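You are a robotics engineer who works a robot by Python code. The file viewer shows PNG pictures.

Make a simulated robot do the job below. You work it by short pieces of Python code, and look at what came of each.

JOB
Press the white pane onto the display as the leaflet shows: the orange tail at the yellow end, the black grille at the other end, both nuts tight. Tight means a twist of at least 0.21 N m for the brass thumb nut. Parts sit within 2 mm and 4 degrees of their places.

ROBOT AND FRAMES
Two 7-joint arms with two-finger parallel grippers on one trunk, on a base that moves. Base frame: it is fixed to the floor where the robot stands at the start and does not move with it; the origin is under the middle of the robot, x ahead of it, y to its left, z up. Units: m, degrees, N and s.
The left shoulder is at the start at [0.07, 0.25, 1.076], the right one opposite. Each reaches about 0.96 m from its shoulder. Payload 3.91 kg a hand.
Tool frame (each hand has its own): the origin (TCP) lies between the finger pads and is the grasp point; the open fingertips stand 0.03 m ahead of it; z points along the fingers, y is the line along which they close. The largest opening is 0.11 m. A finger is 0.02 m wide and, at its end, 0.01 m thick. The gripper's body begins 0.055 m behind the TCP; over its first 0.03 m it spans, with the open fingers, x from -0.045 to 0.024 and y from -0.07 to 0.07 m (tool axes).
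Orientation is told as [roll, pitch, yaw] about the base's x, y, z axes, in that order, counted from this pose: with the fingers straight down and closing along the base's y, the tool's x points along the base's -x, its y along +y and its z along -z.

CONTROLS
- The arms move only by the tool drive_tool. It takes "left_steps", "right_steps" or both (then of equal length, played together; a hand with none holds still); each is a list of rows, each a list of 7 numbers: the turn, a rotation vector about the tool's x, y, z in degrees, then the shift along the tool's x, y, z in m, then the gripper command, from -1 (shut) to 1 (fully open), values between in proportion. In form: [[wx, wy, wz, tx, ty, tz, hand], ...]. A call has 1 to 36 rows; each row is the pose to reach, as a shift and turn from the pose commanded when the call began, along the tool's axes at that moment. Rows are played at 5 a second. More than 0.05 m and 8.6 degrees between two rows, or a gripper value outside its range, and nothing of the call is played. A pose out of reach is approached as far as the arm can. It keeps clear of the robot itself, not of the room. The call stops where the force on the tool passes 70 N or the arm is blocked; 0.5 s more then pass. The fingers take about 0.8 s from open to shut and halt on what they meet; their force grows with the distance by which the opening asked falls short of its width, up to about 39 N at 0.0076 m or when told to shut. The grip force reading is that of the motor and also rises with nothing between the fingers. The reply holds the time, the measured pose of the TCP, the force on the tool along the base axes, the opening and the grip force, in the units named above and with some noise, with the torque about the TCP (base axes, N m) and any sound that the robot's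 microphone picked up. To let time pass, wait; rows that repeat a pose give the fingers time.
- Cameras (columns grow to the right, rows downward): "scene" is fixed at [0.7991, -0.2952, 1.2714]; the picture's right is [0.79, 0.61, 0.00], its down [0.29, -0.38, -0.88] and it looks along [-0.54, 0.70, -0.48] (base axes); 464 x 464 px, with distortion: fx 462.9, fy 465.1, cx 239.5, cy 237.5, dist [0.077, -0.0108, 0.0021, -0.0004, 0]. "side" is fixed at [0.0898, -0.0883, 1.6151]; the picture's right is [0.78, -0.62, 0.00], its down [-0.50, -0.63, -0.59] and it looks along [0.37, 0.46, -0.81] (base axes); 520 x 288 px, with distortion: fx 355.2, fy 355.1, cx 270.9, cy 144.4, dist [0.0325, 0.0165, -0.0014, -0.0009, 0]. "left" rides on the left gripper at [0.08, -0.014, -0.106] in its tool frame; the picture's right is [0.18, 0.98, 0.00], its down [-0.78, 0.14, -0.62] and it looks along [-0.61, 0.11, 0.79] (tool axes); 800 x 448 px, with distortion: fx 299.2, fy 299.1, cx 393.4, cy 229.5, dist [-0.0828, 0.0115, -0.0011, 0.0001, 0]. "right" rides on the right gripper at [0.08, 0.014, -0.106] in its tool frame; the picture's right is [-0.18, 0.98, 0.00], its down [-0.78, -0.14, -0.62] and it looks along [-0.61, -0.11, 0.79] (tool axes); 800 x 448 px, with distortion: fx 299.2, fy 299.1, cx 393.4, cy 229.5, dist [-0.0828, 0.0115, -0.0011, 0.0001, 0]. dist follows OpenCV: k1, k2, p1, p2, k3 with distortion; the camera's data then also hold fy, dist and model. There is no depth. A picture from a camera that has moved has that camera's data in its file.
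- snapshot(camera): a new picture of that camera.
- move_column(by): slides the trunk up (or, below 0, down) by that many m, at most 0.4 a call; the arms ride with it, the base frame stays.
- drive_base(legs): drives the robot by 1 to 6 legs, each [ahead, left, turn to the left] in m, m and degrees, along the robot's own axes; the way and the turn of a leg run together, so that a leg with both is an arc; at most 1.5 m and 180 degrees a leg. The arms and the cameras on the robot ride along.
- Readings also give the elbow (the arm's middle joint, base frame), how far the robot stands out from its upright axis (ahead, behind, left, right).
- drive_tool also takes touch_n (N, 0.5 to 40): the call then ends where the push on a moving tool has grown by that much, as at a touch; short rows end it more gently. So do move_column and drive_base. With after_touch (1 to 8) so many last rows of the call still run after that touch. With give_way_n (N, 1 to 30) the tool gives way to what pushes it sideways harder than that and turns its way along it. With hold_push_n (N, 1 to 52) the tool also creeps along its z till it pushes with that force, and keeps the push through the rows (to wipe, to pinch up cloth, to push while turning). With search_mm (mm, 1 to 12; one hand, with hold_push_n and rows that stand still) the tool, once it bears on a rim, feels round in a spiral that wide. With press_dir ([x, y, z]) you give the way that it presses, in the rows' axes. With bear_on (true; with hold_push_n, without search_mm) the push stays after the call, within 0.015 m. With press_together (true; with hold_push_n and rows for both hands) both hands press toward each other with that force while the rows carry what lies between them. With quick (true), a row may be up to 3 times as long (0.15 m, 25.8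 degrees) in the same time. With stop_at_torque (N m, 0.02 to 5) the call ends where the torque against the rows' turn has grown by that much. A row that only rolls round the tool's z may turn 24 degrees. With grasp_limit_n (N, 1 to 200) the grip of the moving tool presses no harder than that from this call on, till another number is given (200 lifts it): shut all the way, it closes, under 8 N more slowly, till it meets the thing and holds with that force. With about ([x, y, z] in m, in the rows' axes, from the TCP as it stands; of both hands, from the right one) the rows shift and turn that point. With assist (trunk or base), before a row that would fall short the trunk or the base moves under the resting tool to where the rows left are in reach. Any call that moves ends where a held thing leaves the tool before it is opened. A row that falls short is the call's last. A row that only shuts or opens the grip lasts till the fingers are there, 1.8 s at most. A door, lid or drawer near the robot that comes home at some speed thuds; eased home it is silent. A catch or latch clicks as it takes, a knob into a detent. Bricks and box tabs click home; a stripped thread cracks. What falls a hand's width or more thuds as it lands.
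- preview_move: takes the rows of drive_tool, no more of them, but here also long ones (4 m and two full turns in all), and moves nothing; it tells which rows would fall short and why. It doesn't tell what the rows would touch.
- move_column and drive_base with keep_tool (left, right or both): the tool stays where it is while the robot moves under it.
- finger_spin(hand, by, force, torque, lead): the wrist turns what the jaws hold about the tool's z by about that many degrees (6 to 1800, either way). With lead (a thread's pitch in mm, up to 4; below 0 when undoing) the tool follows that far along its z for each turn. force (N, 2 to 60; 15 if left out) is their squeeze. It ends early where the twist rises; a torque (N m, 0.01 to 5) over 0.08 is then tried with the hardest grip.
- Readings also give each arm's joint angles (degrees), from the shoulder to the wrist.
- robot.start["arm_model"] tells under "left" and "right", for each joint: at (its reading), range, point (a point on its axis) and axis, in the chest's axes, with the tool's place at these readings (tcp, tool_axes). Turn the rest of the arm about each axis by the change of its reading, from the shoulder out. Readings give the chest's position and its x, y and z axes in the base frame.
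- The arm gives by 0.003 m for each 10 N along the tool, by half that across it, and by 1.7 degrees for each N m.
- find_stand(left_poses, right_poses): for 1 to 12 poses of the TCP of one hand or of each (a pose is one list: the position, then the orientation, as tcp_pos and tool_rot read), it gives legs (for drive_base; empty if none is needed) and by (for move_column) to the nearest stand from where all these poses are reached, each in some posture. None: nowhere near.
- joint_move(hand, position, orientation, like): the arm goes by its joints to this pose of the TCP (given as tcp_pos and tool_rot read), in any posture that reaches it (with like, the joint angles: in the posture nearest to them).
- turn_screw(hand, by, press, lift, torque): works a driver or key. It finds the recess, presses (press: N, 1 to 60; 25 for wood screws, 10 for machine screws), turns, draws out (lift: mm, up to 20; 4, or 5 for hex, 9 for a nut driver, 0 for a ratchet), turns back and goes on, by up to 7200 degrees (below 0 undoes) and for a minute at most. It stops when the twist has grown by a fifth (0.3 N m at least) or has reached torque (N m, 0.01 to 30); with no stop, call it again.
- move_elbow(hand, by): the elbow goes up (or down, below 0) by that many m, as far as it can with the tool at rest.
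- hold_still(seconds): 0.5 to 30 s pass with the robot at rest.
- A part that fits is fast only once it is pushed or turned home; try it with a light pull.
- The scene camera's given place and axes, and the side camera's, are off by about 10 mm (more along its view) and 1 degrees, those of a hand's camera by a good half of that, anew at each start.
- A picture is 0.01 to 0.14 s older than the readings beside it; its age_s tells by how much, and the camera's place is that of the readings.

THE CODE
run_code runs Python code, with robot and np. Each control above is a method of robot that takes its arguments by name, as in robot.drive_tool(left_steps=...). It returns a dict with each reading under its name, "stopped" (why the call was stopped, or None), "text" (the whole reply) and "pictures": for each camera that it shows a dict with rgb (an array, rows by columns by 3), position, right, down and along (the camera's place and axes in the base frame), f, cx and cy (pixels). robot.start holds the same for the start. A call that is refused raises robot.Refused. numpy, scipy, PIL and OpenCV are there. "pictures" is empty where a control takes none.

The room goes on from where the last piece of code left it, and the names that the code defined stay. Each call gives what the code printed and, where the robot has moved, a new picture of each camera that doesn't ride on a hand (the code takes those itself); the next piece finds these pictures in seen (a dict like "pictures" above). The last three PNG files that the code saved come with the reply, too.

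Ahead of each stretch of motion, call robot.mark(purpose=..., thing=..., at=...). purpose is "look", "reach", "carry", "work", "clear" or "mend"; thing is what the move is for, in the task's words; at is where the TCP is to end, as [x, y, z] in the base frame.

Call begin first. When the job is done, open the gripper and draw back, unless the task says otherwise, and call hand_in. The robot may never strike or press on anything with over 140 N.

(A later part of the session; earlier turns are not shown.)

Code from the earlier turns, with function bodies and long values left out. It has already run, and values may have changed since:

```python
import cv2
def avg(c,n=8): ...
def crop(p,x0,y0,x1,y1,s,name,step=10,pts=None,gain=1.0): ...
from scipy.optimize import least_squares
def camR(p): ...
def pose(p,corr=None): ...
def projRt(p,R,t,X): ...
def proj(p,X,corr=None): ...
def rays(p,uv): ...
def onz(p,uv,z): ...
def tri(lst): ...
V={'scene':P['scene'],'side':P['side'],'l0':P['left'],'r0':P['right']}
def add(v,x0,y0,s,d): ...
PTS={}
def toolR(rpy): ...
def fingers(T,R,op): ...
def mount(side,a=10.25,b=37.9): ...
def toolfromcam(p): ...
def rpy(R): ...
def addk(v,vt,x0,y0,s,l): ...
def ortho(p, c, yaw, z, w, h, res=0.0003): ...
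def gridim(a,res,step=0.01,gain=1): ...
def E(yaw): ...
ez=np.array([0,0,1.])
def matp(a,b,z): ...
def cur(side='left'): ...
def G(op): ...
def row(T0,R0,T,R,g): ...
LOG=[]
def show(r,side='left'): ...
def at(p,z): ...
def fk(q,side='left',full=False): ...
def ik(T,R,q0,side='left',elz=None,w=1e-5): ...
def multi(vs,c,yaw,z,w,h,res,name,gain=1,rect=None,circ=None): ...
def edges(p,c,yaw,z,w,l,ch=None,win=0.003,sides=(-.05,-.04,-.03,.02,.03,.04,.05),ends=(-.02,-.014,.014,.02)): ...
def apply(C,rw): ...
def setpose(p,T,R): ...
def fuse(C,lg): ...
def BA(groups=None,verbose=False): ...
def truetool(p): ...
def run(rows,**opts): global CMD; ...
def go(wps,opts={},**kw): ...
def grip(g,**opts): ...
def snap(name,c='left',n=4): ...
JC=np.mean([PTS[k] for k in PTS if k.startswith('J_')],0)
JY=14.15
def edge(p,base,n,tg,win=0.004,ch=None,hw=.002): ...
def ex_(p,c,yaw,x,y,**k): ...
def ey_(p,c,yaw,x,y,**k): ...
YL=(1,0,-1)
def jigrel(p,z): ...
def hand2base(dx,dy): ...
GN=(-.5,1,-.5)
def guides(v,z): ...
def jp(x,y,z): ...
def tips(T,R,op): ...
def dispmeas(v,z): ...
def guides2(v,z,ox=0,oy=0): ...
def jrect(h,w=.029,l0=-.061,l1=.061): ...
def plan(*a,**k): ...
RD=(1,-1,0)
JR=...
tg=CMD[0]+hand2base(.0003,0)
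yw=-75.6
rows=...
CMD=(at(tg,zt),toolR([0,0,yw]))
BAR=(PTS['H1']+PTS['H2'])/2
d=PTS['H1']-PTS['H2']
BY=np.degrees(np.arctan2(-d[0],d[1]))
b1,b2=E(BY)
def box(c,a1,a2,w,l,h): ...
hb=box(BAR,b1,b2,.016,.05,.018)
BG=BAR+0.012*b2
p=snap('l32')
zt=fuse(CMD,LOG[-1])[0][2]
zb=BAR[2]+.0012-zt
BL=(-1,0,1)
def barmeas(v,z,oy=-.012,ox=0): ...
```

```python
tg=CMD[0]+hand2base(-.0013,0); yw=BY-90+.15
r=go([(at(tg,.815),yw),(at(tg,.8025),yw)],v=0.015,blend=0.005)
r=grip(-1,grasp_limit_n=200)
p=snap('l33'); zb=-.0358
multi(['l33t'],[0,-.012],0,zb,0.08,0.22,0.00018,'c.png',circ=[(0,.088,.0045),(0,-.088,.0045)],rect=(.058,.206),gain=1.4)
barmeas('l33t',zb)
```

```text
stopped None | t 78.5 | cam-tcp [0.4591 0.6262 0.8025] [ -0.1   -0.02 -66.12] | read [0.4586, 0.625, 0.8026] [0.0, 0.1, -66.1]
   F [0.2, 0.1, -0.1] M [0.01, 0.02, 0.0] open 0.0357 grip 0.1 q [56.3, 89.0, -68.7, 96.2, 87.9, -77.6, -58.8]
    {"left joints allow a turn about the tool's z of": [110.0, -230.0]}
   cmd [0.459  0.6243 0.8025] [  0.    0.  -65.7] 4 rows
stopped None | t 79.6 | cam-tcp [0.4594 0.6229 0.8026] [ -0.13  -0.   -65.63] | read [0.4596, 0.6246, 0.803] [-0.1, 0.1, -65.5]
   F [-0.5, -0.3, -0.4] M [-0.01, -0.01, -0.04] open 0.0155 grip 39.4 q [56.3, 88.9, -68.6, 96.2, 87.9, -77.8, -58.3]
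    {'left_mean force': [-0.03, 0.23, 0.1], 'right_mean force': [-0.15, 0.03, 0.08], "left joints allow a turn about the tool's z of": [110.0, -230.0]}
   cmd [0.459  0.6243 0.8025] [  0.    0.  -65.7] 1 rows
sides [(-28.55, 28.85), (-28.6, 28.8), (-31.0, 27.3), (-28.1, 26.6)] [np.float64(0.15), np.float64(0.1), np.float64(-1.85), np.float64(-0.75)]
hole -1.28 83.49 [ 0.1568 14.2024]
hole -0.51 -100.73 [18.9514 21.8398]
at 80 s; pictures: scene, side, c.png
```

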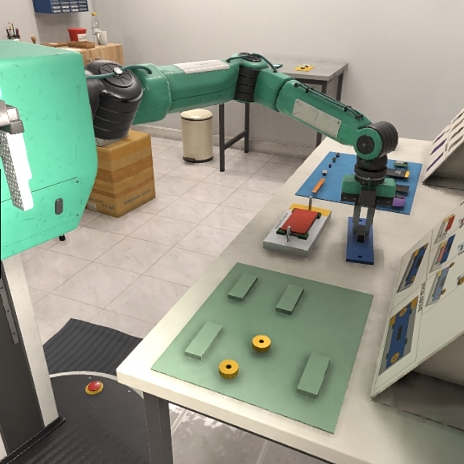

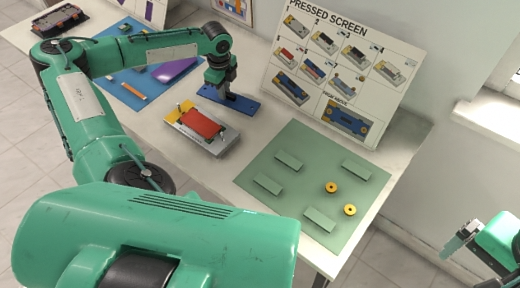

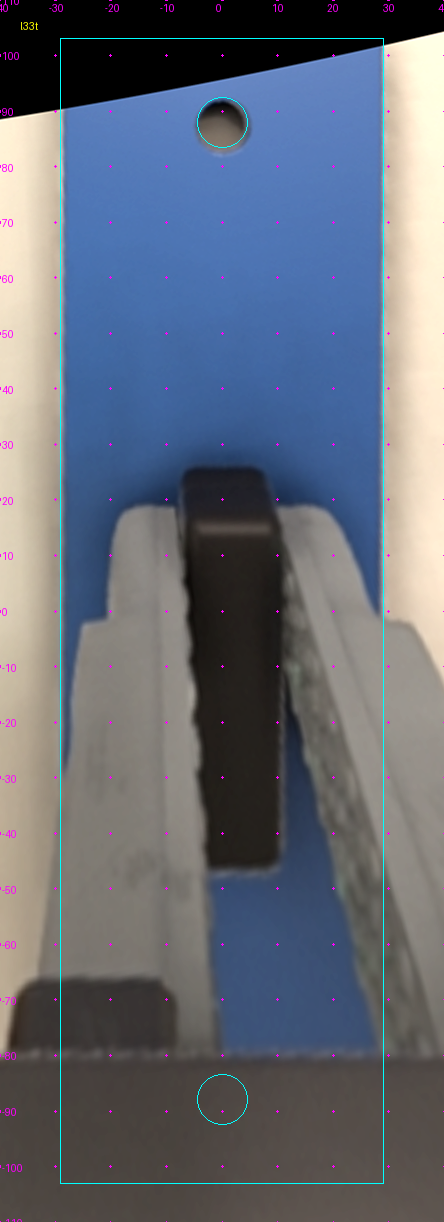

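```python
JR=np.array([0.3332,0.5595,JC[2]]); j1,j2=E(JY)
tg=JR+0.0126*j2
robot.mark(purpose='carry',thing='blue press bar',at=[*tg[:2],0.833])
r=go([(at(CMD[0],.880),yw),(at(tg,.880),-75.65),(at(tg,.8605),-75.65)],v=0.03,blend=0.022)
p=snap('l34',n=8); zt=fuse(CMD,LOG[-1])[0][2]
crop(p,220,0,570,320,4,'a.png',step=20)
multi(['l34t'],[0,.074],0,zb,0.024,0.02,0.00003,'b.png',circ=[(0,.0014,.0045)],gain=1.4)
multi(['l34t'],[0,-.0126],0,JC[2]+.0013-zt,0.13,0.24,0.0002,'c.png',rect=(.102,.138))
barmeas('l34t',zb)
```

```text
stopped None | t 82.1 | cam-tcp [0.329  0.5714 0.8614] [  0.04   0.13 -75.88] | read [0.3303, 0.5698, 0.8605] [0.0, 0.2, -75.9]
   F [-0.4, 0.1, -2.5] M [0.05, 0.02, 0.05] open 0.0155 grip 38.8 q [61.7, 109.1, -73.9, 121.6, 91.7, -76.0, -62.3]
    {"left joints allow a turn about the tool's z of": [110.0, -230.0]}
   cmd [0.3301 0.5717 0.8605] [  0.     0.   -75.65] 10 rows
sides [(-28.6, 28.9), (-28.55, 28.8), (-30.65, 30.5), (-26.9, 26.55)] [np.float64(0.15), np.float64(0.12), np.float64(-0.07), np.float64(-0.17)]
hole -1.36 83.47 [ 0.1587 14.0303]
hole -0.58 -100.94 [18.1474 22.3885]
at 82 s; pictures: scene, side, a.png, b.png, c.png
```

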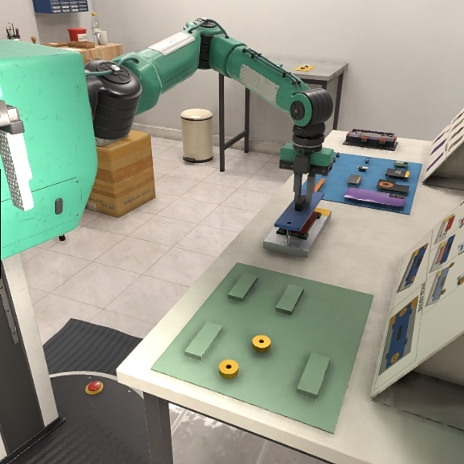

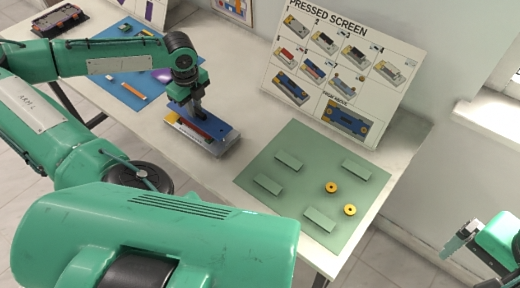

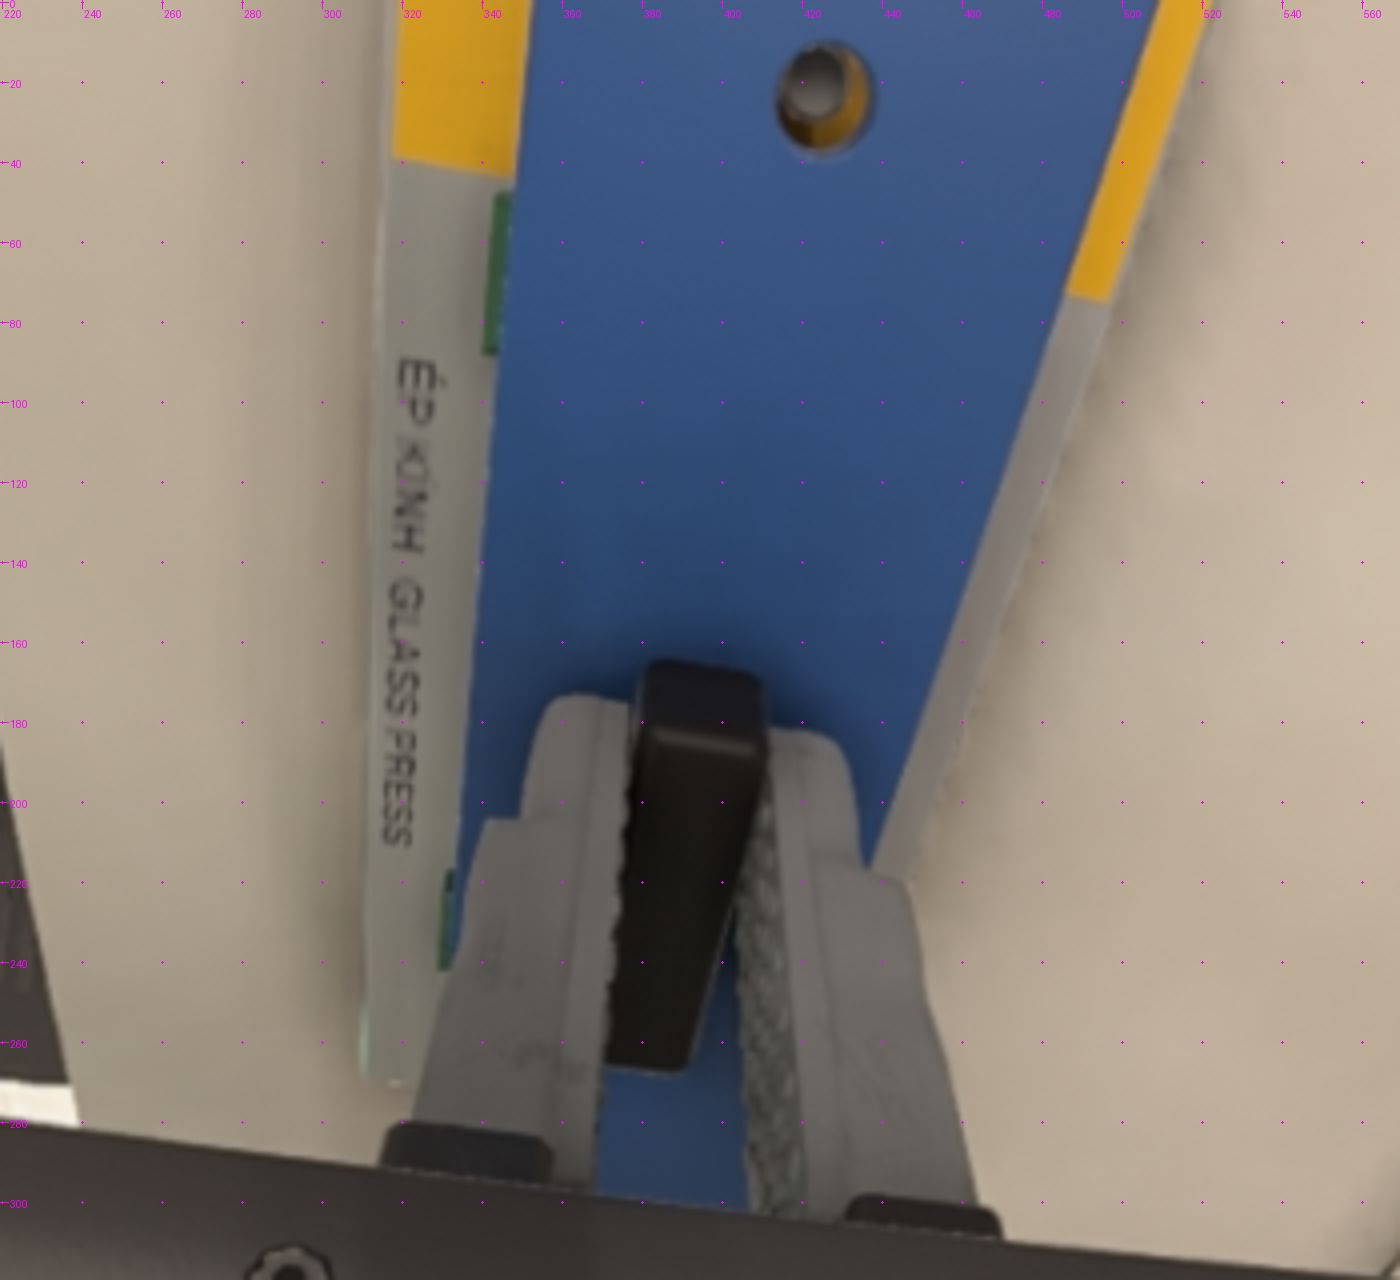

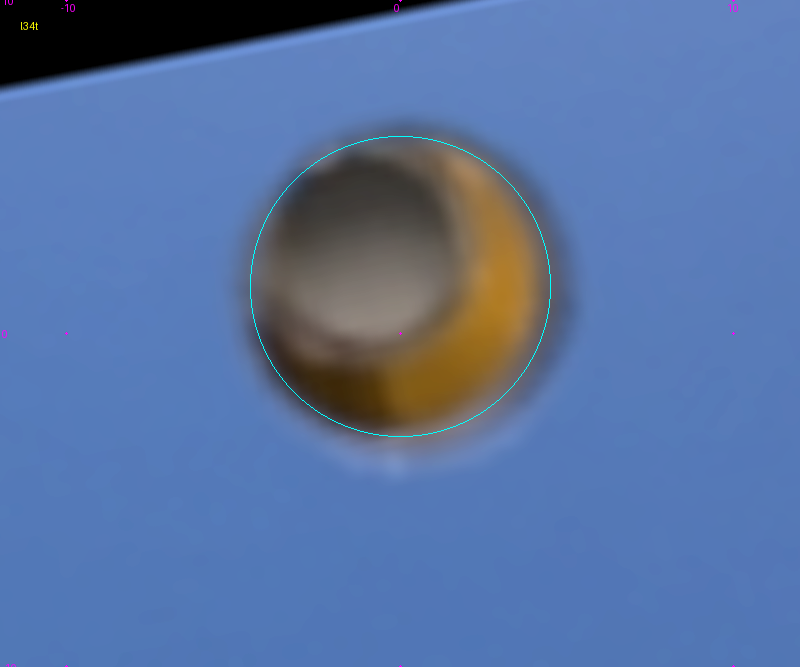

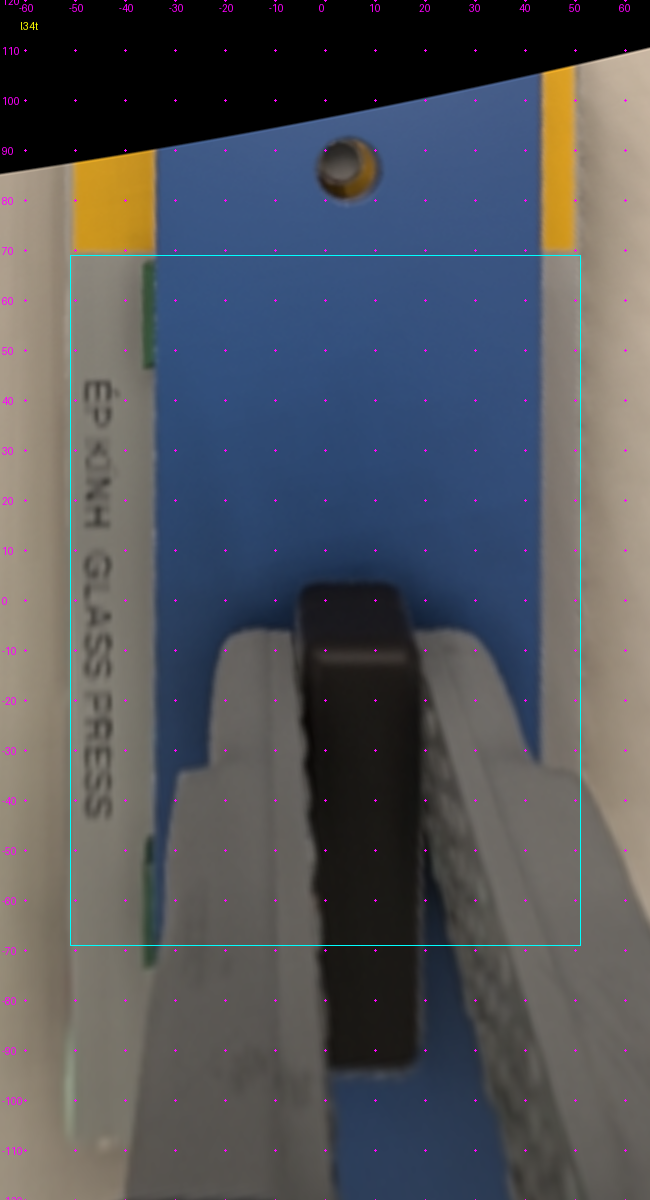

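```python
p=V['l34t']; c=[0,0,JC[2]+.0013-zt]
ye=[ey_(p,c,0,x,.057,ch=YL,hw=.0015) for x in(-.046,-.039,.047)]; print(ye,[ex_(p,c,0,-.036,y,ch=GN,win=.001) for y in(.045,-.075)],[ex_(p,c,0,x,.068,ch=YL,win=.002) for x in(-.05,.05)])
u=proj(p,[[-.00105,.0764,zb]]); print('stud',onz(p,u,PTS['S1'][2]+.0013-zt),pose(p)[1])
dyaw=np.degrees((ye[2]-np.mean(ye[:2]))/90); print(dyaw)
tg=CMD[0]+hand2base(-.0002,.0009); yw=-75.65+float(np.clip(dyaw,-.4,.4))
zs=[.8598,.8583,.8568,.8553,.8538,.8523,.850,.847,.844,.841,.838,.836,.8345,.833,.8315,.830,.8285,.827]
rows=[[float(x) for x in row(*CMD,at(tg,z),toolR([0,0,yw]),-1)] for z in zs]
r=run(rows,touch_n=5)
zt=CMD[0][2]; CMD=(at(tg,zt),toolR([0,0,yw]))
p=snap('l35',n=8)
crop(p,220,0,570,320,4,'a.png',step=20)
multi(['l35t'],[0,.074],0,zb,0.024,0.02,0.00003,'b.png',circ=[(0,.0014,.0045)],gain=1.4)
p=snap('s1','scene',12); crop(p,255,180,340,260,10,'c.png')
```

```text
[57.05, 57.05, 57.35] [-36.25, -36.35] [-50.2, 49.75]
stud [[ 0.      0.076  -0.0479]] [-0.0132  0.0807  0.1001]
0.19098593171027714
stopped stopped in row 17 (left hand): the force on the tool changed by as much as was asked; the commanded pose now lies on the row's line, as far along as the tool got | t 85.9 | cam-tcp [0.33   0.5726 0.8339] [ -0.04   0.04 -75.49] | read [0.3305, 0.5716, 0.8346] [0.0, 0.0, -75.5]
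   F [0.3, -0.6, -0.9] M [0.0, 0.01, -0.04] open 0.0155 grip 38.8 q [59.8, 108.0, -76.5, 120.8, 89.7, -72.1, -61.5]
    {"left joints allow a turn about the tool's z of": [110.0, -230.0], 'stopped in row 17 (left hand)': "the force on the tool changed by as much as was asked; the commanded pose now lies on the row's line, as far along as the tool got"}
   cmd [0.3302 0.5721 0.8343] [ -0.02   0.02 -75.5 ] 18 rows
at 86 s; pictures: scene, side, a.png, b.png, c.png
```

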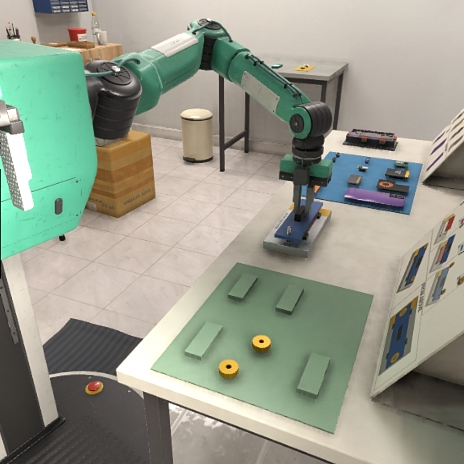

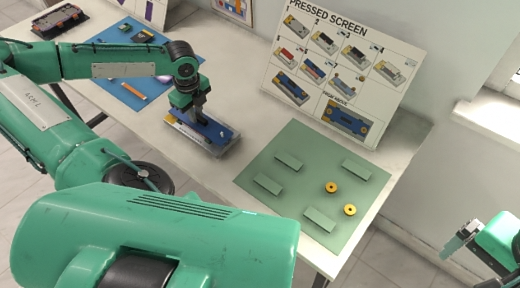

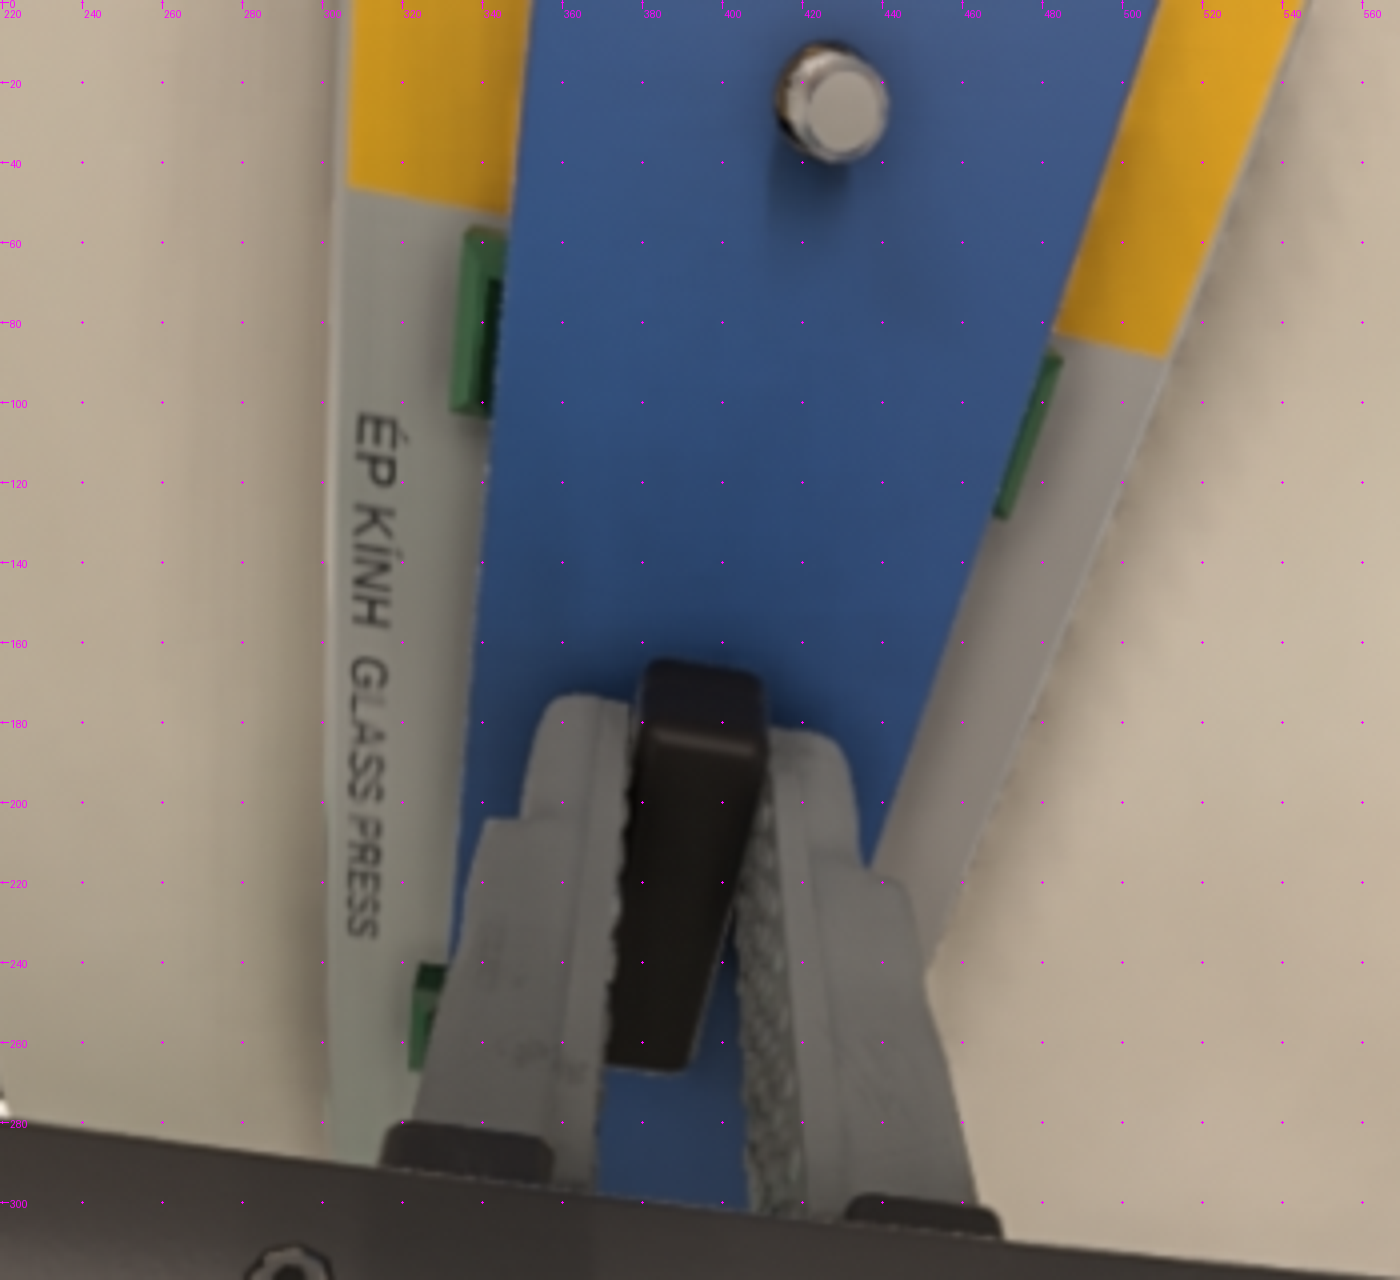

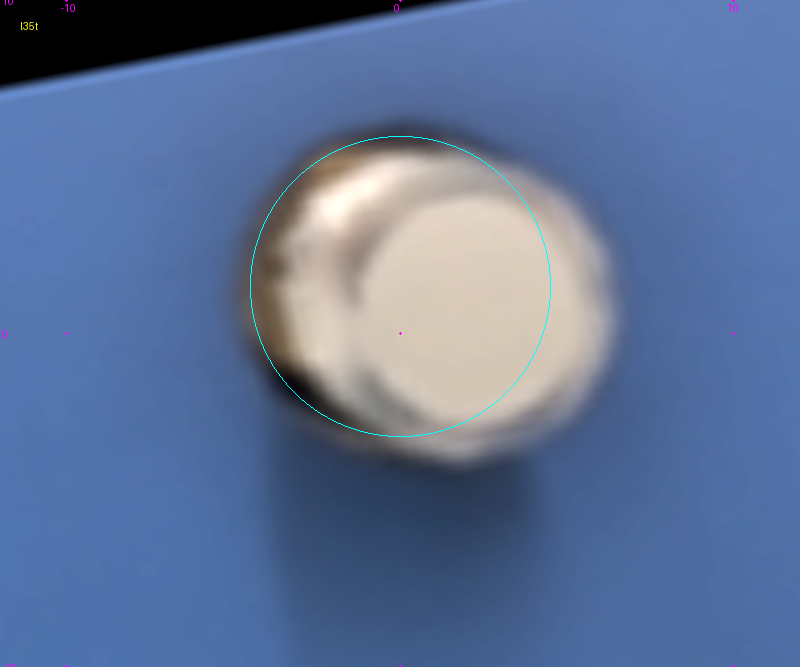

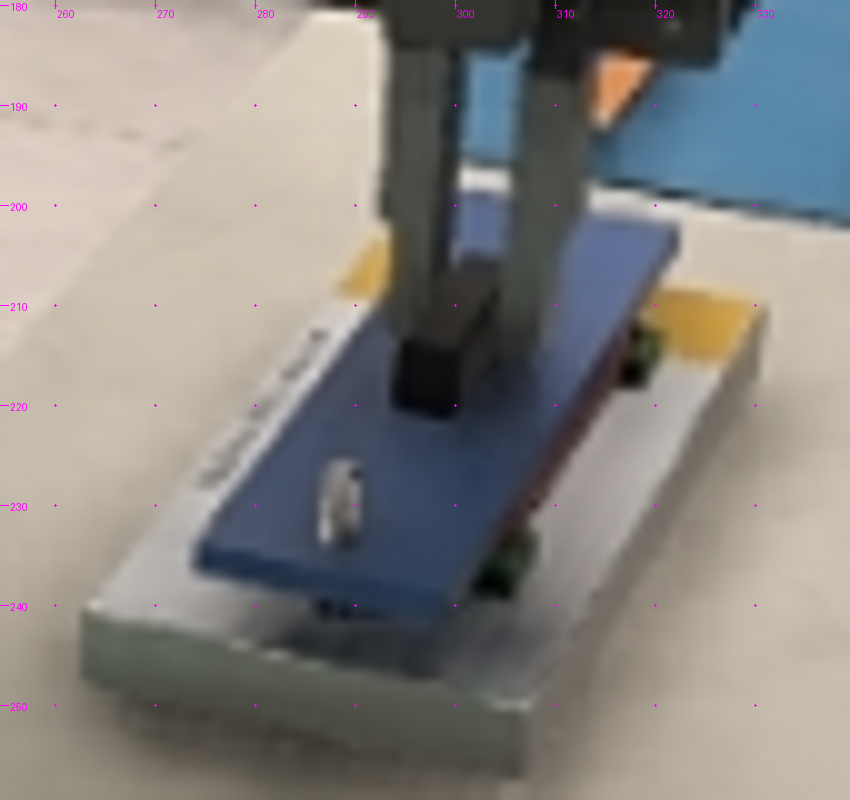

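```python
robot.mark(purpose='clear',thing='blue press bar',at=[*tg[:2],0.875])
r=grip(G(0.034))
p=snap('l36'); barmeas('l36t',zb)
def circ(c,r,z): a=np.linspace(0,2*np.pi,50); return np.c_[c[0]+r*np.cos(a),c[1]+r*np.sin(a),np.full(50,z)]
zn=PTS['nB'][2]
crop(V['l3'],130,195,220,275,12,'a.png',pts=[proj(V['l3'],circ(PTS['nB'],.015,z)) for z in(zn,zn-.012)],gain=1.3)
crop(V['scene'],210,325,280,390,15,'b.png',pts=[proj(V['scene'],circ(PTS['nB'],.015,z)) for z in(zn,zn-.012)],gain=1.3)
crop(V['l1'],530,90,660,230,8,'c.png',step=0,gain=1.3)
```

```text
stopped None | t 86.8 | cam-tcp [0.3294 0.5723 0.8348] [ -0.1   -0.05 -75.43] | read [0.3296, 0.572, 0.8332] [-0.1, 0.0, -75.5]
   F [-0.3, 0.0, 0.6] M [0.0, 0.0, 0.03] open 0.0337 grip 0.0 q [59.7, 108.1, -76.6, 120.8, 89.8, -72.0, -61.6]
    {'left_mean force': [-0.16, 0.16, 0.15], 'right_mean force': [0.06, -0.22, -0.06], "left joints allow a turn about the tool's z of": [110.0, -230.0]}
   cmd [0.3297 0.5725 0.8343] [  0.     0.   -75.46] 1 rows
sides [(-28.0, 29.75), (-28.05, 29.55), (-26.85, 29.6), (-29.55, 29.35)] [np.float64(0.88), np.float64(0.75), np.float64(1.38), np.float64(-0.1)]
hole 1.44 74.77 [10.2794 11.4287]
hole 0.04 -101.55 [17.2162 21.6151]
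at 87 s; pictures: scene, side, a.png, b.png, c.png
```

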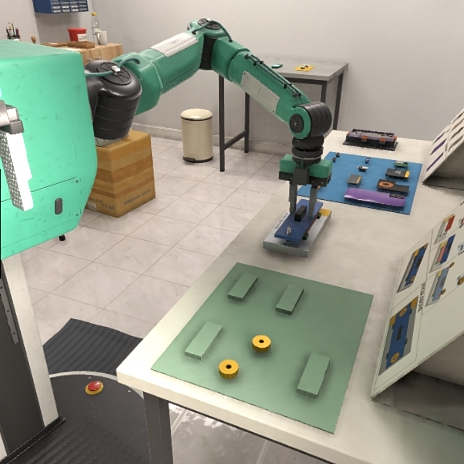

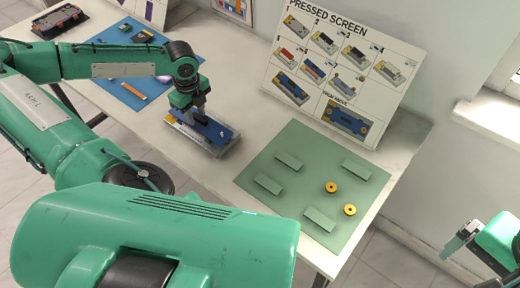

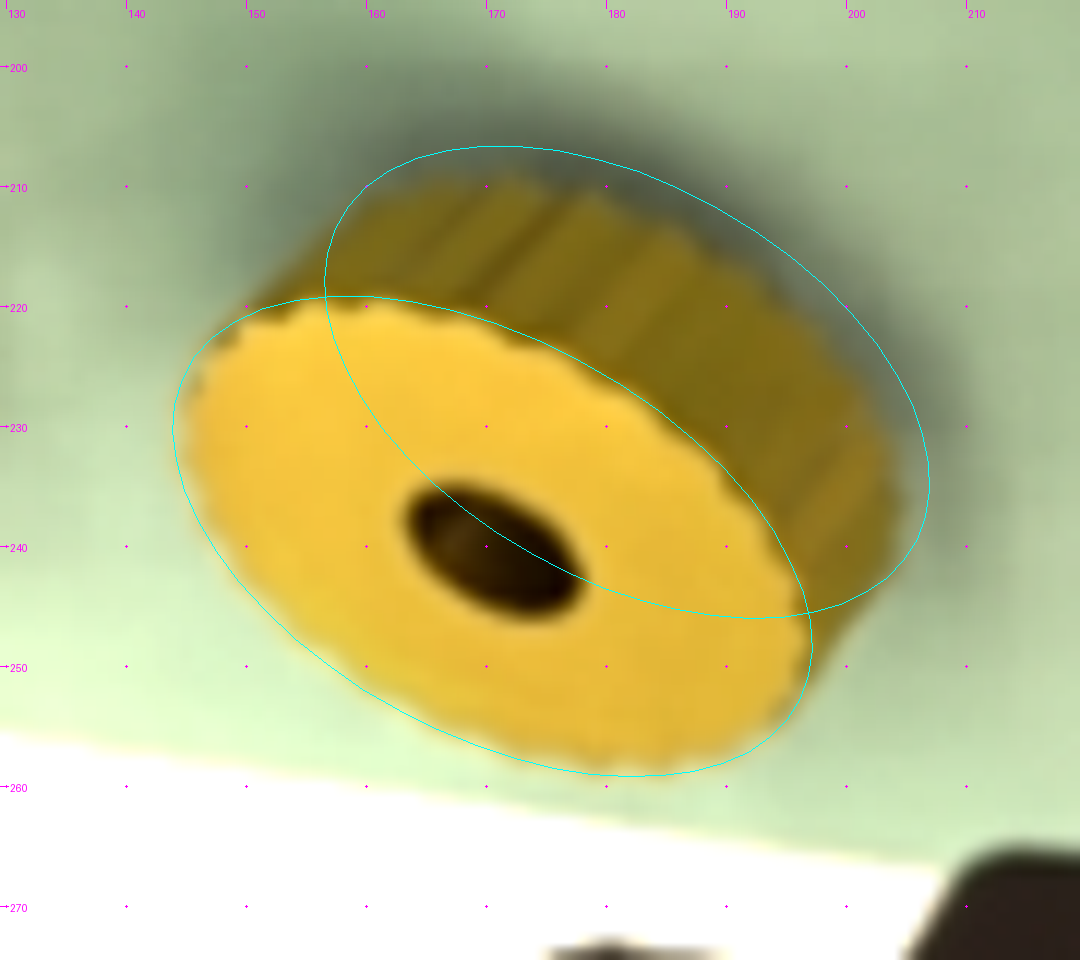

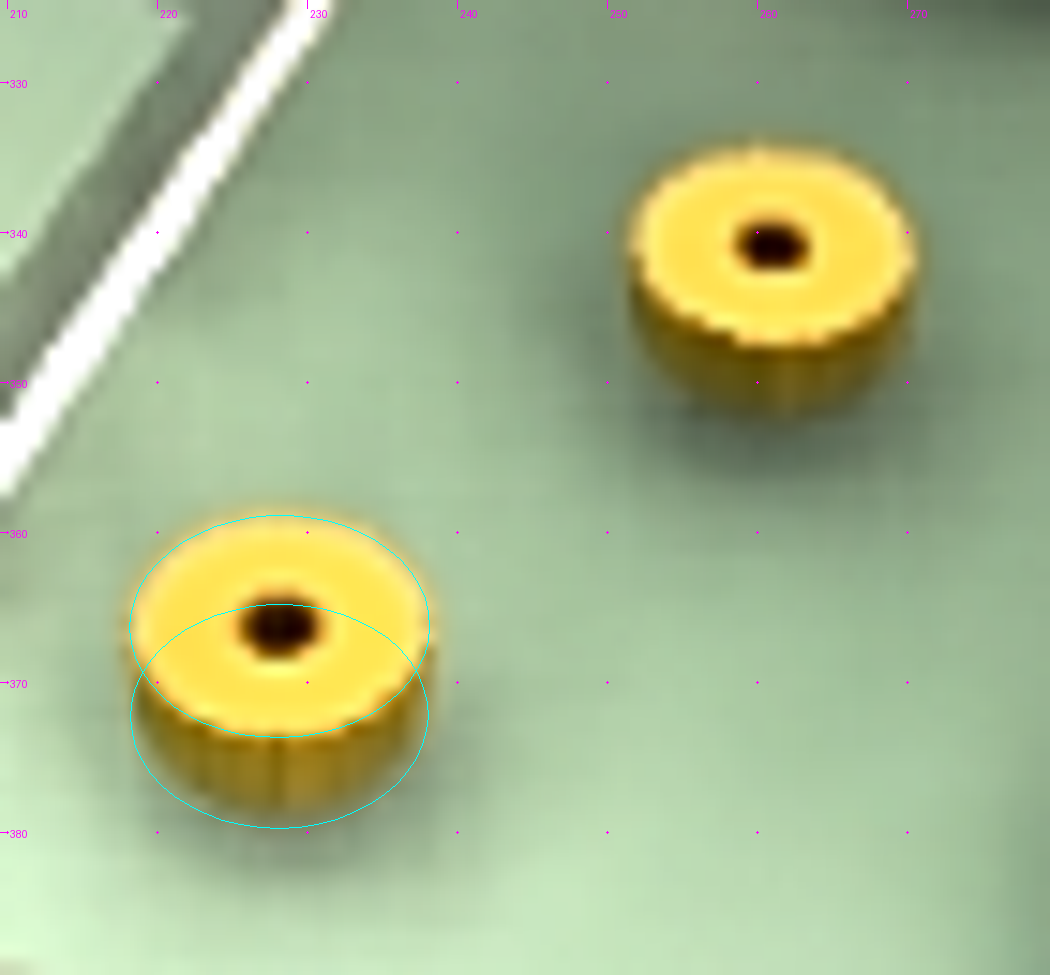

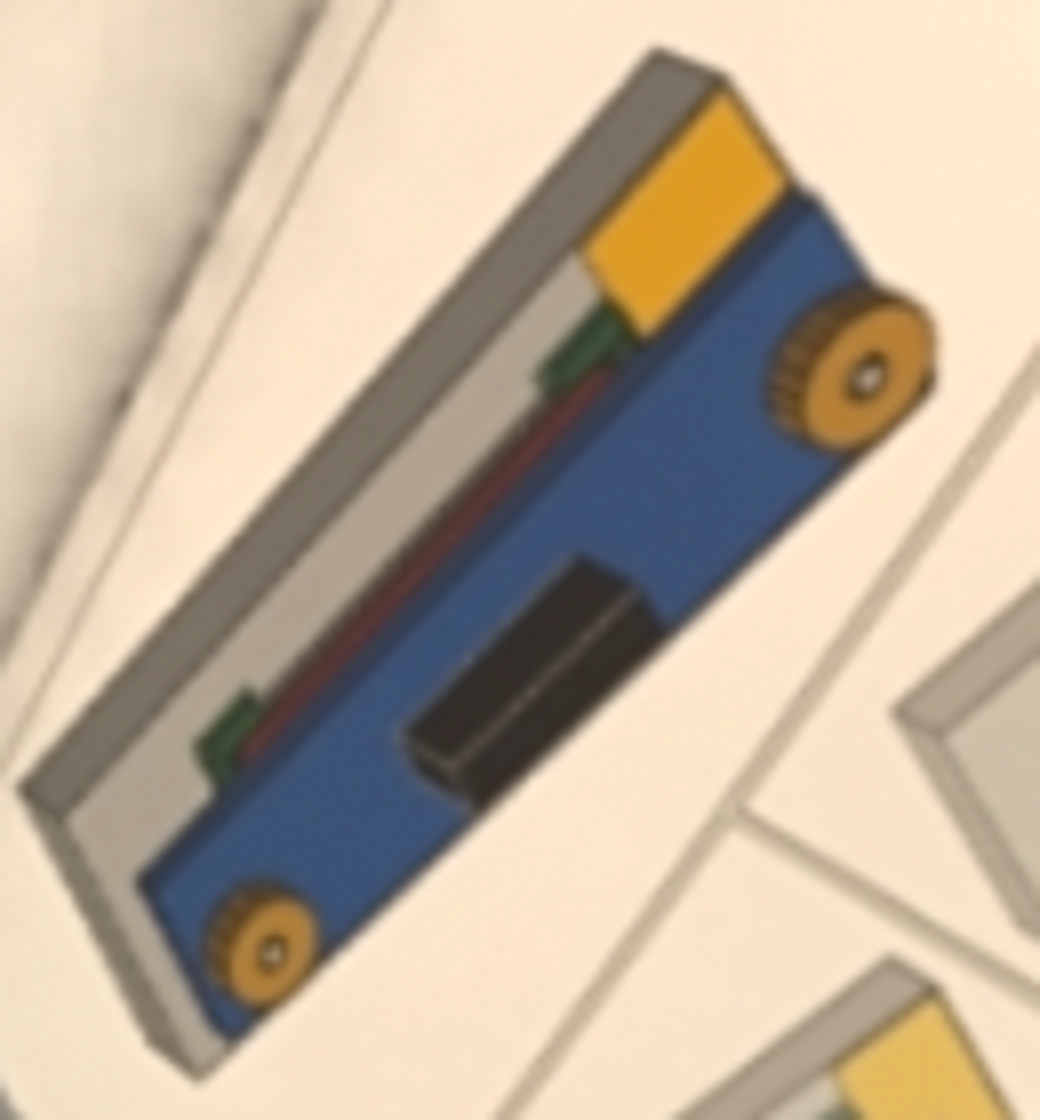

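```python
NA=PTS['nA'].copy()
robot.mark(purpose='reach',thing='brass thumb nut',at=[*NA[:2],0.798])
r=go([(at(CMD[0],.885),yw),(at(NA,.875),-76),(at(NA,.826),-76)],v=0.042,blend=0.03,g=G(0.05),gspan=(0.2,0.8))
p=snap('l37'); zt=fuse(CMD,LOG[-1])[0][2]
def nutmeas(v,z,c0=(0,0),angs=None):
    p=V[v]; out=[]
    for rad,win in((.0042,.0025),(.0148,.0015)):
        c=np.array([c0[0],c0[1],z]) if not out else np.array([out[0][0]/1000,out[0][1]/1000,z])
        for it in range(3):
            A=np.radians(np.arange(0,360,10) if (angs is None or rad<.01) else angs); q=[]
            for a in A:
                n=np.array([np.cos(a),np.sin(a),0]); t=np.array([-n[1],n[0],0])
                q.append((c+n*(rad+edge(p,c+n*rad,n,t,win=win,hw=.0003)))[:2])
            q=np.array(q); s=least_squares(lambda x:(np.linalg.norm(q-x[:2],axis=1)-x[2])/.0002,[*c[:2],rad],loss='cauchy',x_scale=.001); c[:2]=s.x[:2]
        out.append((s.x*1000).round(2))
    print(v,z,'hole',out[0],'rim',out[1]); return out
zn=NA[2]-zt; o=nutmeas('l37t',zn)
multi(['l37t'],[0,0],0,zn,0.07,0.06,0.0001,'a.png',circ=[(0,0,.015),(0,0,.004)])
nutmeas('l2',NA[2],NA); nutmeas('l3',NA[2],NA)
```

```text
stopped None | t 90.7 | cam-tcp [0.4925 0.1734 0.8254] [ -0.29   0.18 -75.81] | read [0.4936, 0.1724, 0.8251] [-0.4, 0.3, -75.8]
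   F [0.1, 0.1, -0.1] M [0.04, -0.02, 0.0] open 0.0506 grip 0.0 q [65.8, 43.3, -71.8, 117.7, 75.0, -99.1, -5.4]
    {"left joints allow a turn about the tool's z of": [170.0, -180.0]}
   cmd [0.494  0.1723 0.826 ] [  0.   0. -76.] 15 rows
l37t -0.0487415927322572 hole [-0.15  0.83  4.35] rim [ 0.82  1.18 14.78]
l2 0.7767536513668144 hole [494.03 172.15   4.14] rim [494.04 172.1   14.53]
l3 0.7767536513668144 hole [494.01 172.19   4.17] rim [494.03 172.18  14.58]
at 91 s; pictures: scene, side, a.png
```

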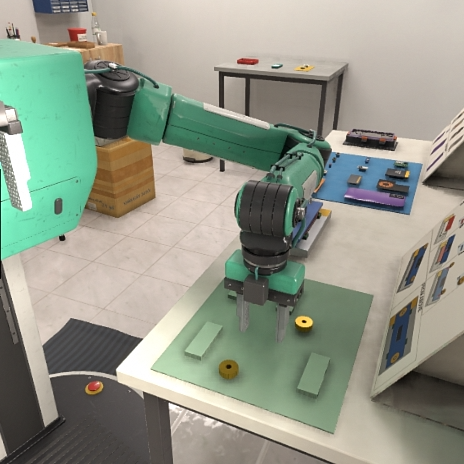

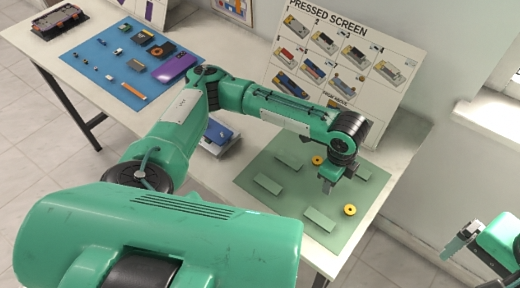

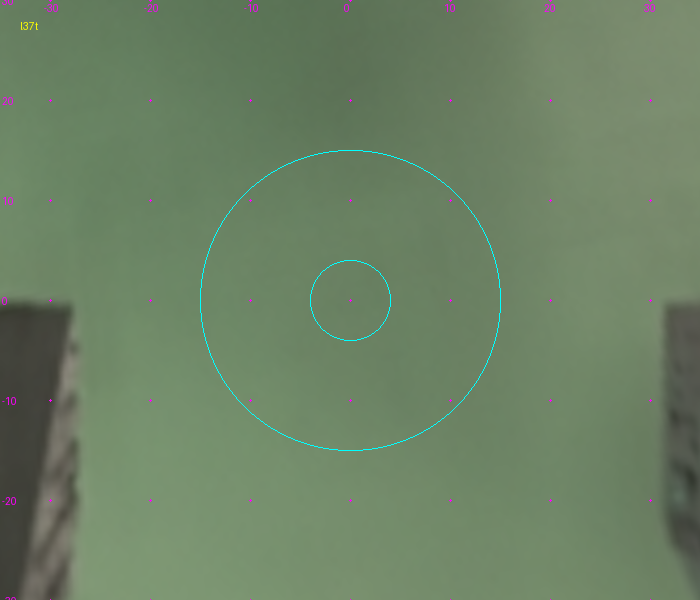

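```python
ps=snap('s3','scene',8); pd=snap('d3','side',8)
crop(ps,200,270,380,420,7,'a.png'); crop(pd,150,70,400,270,6,'b.png',pts=[proj(pd,X) for k,X in PTS.items() if k[0] in 'JSMn'])
crop(V['l37'],150,0,750,330,2,'c.png',step=20,pts=[proj(V['l37'],X) for k,X in PTS.items() if k[0] in 'MnR'])
print(r['text'])
```

```text
clock: 90.7
left_tcp_pos: [0.4936, 0.1724, 0.8251]
left_tool_rot: [-0.4, 0.3, -75.8]
left_force: [0.1, 0.1, -0.1]
left_wrist_torque: [0.04, -0.02, 0.0]
left_opening: 0.0506
left_grip_force: 0.0
left_joint angles: [65.8, 43.3, -71.8, 117.7, 75.0, -99.1, -5.4]
left_elbow: [0.351, 0.511, 0.9653]
right_tcp_pos: [0.3935, -0.1682, 1.1178]
right_tool_rot: [-0.1, 0.0, 0.0]
right_force: [0.1, -0.2, 0.3]
right_wrist_torque: [-0.01, 0.01, 0.0]
right_opening: 0.1099
right_grip_force: 0.0
right_joint angles: [114.6, 45.4, -77.5, 123.6, 121.8, -104.1, 84.2]
right_elbow: [0.3354, -0.5218, 1.2079]
left joints allow a turn about the tool's z of: [170.0, -180.0]
trunk travel left (down, up): [-0.517, 0.423]
robot x, y, heading: [0.0021, -0.0023, -0.0]
stands out: [0.554, 0.29, 0.588, 0.596]
chest position: [0.0035, 0.001, 1.0832]
chest axes: [[1.0, 0.0, -0.0035], [0.0, 1.0, 0.0], [0.0035, 0.0, 1.0]]
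at 91 s; pictures: a.png, b.png, c.png
```

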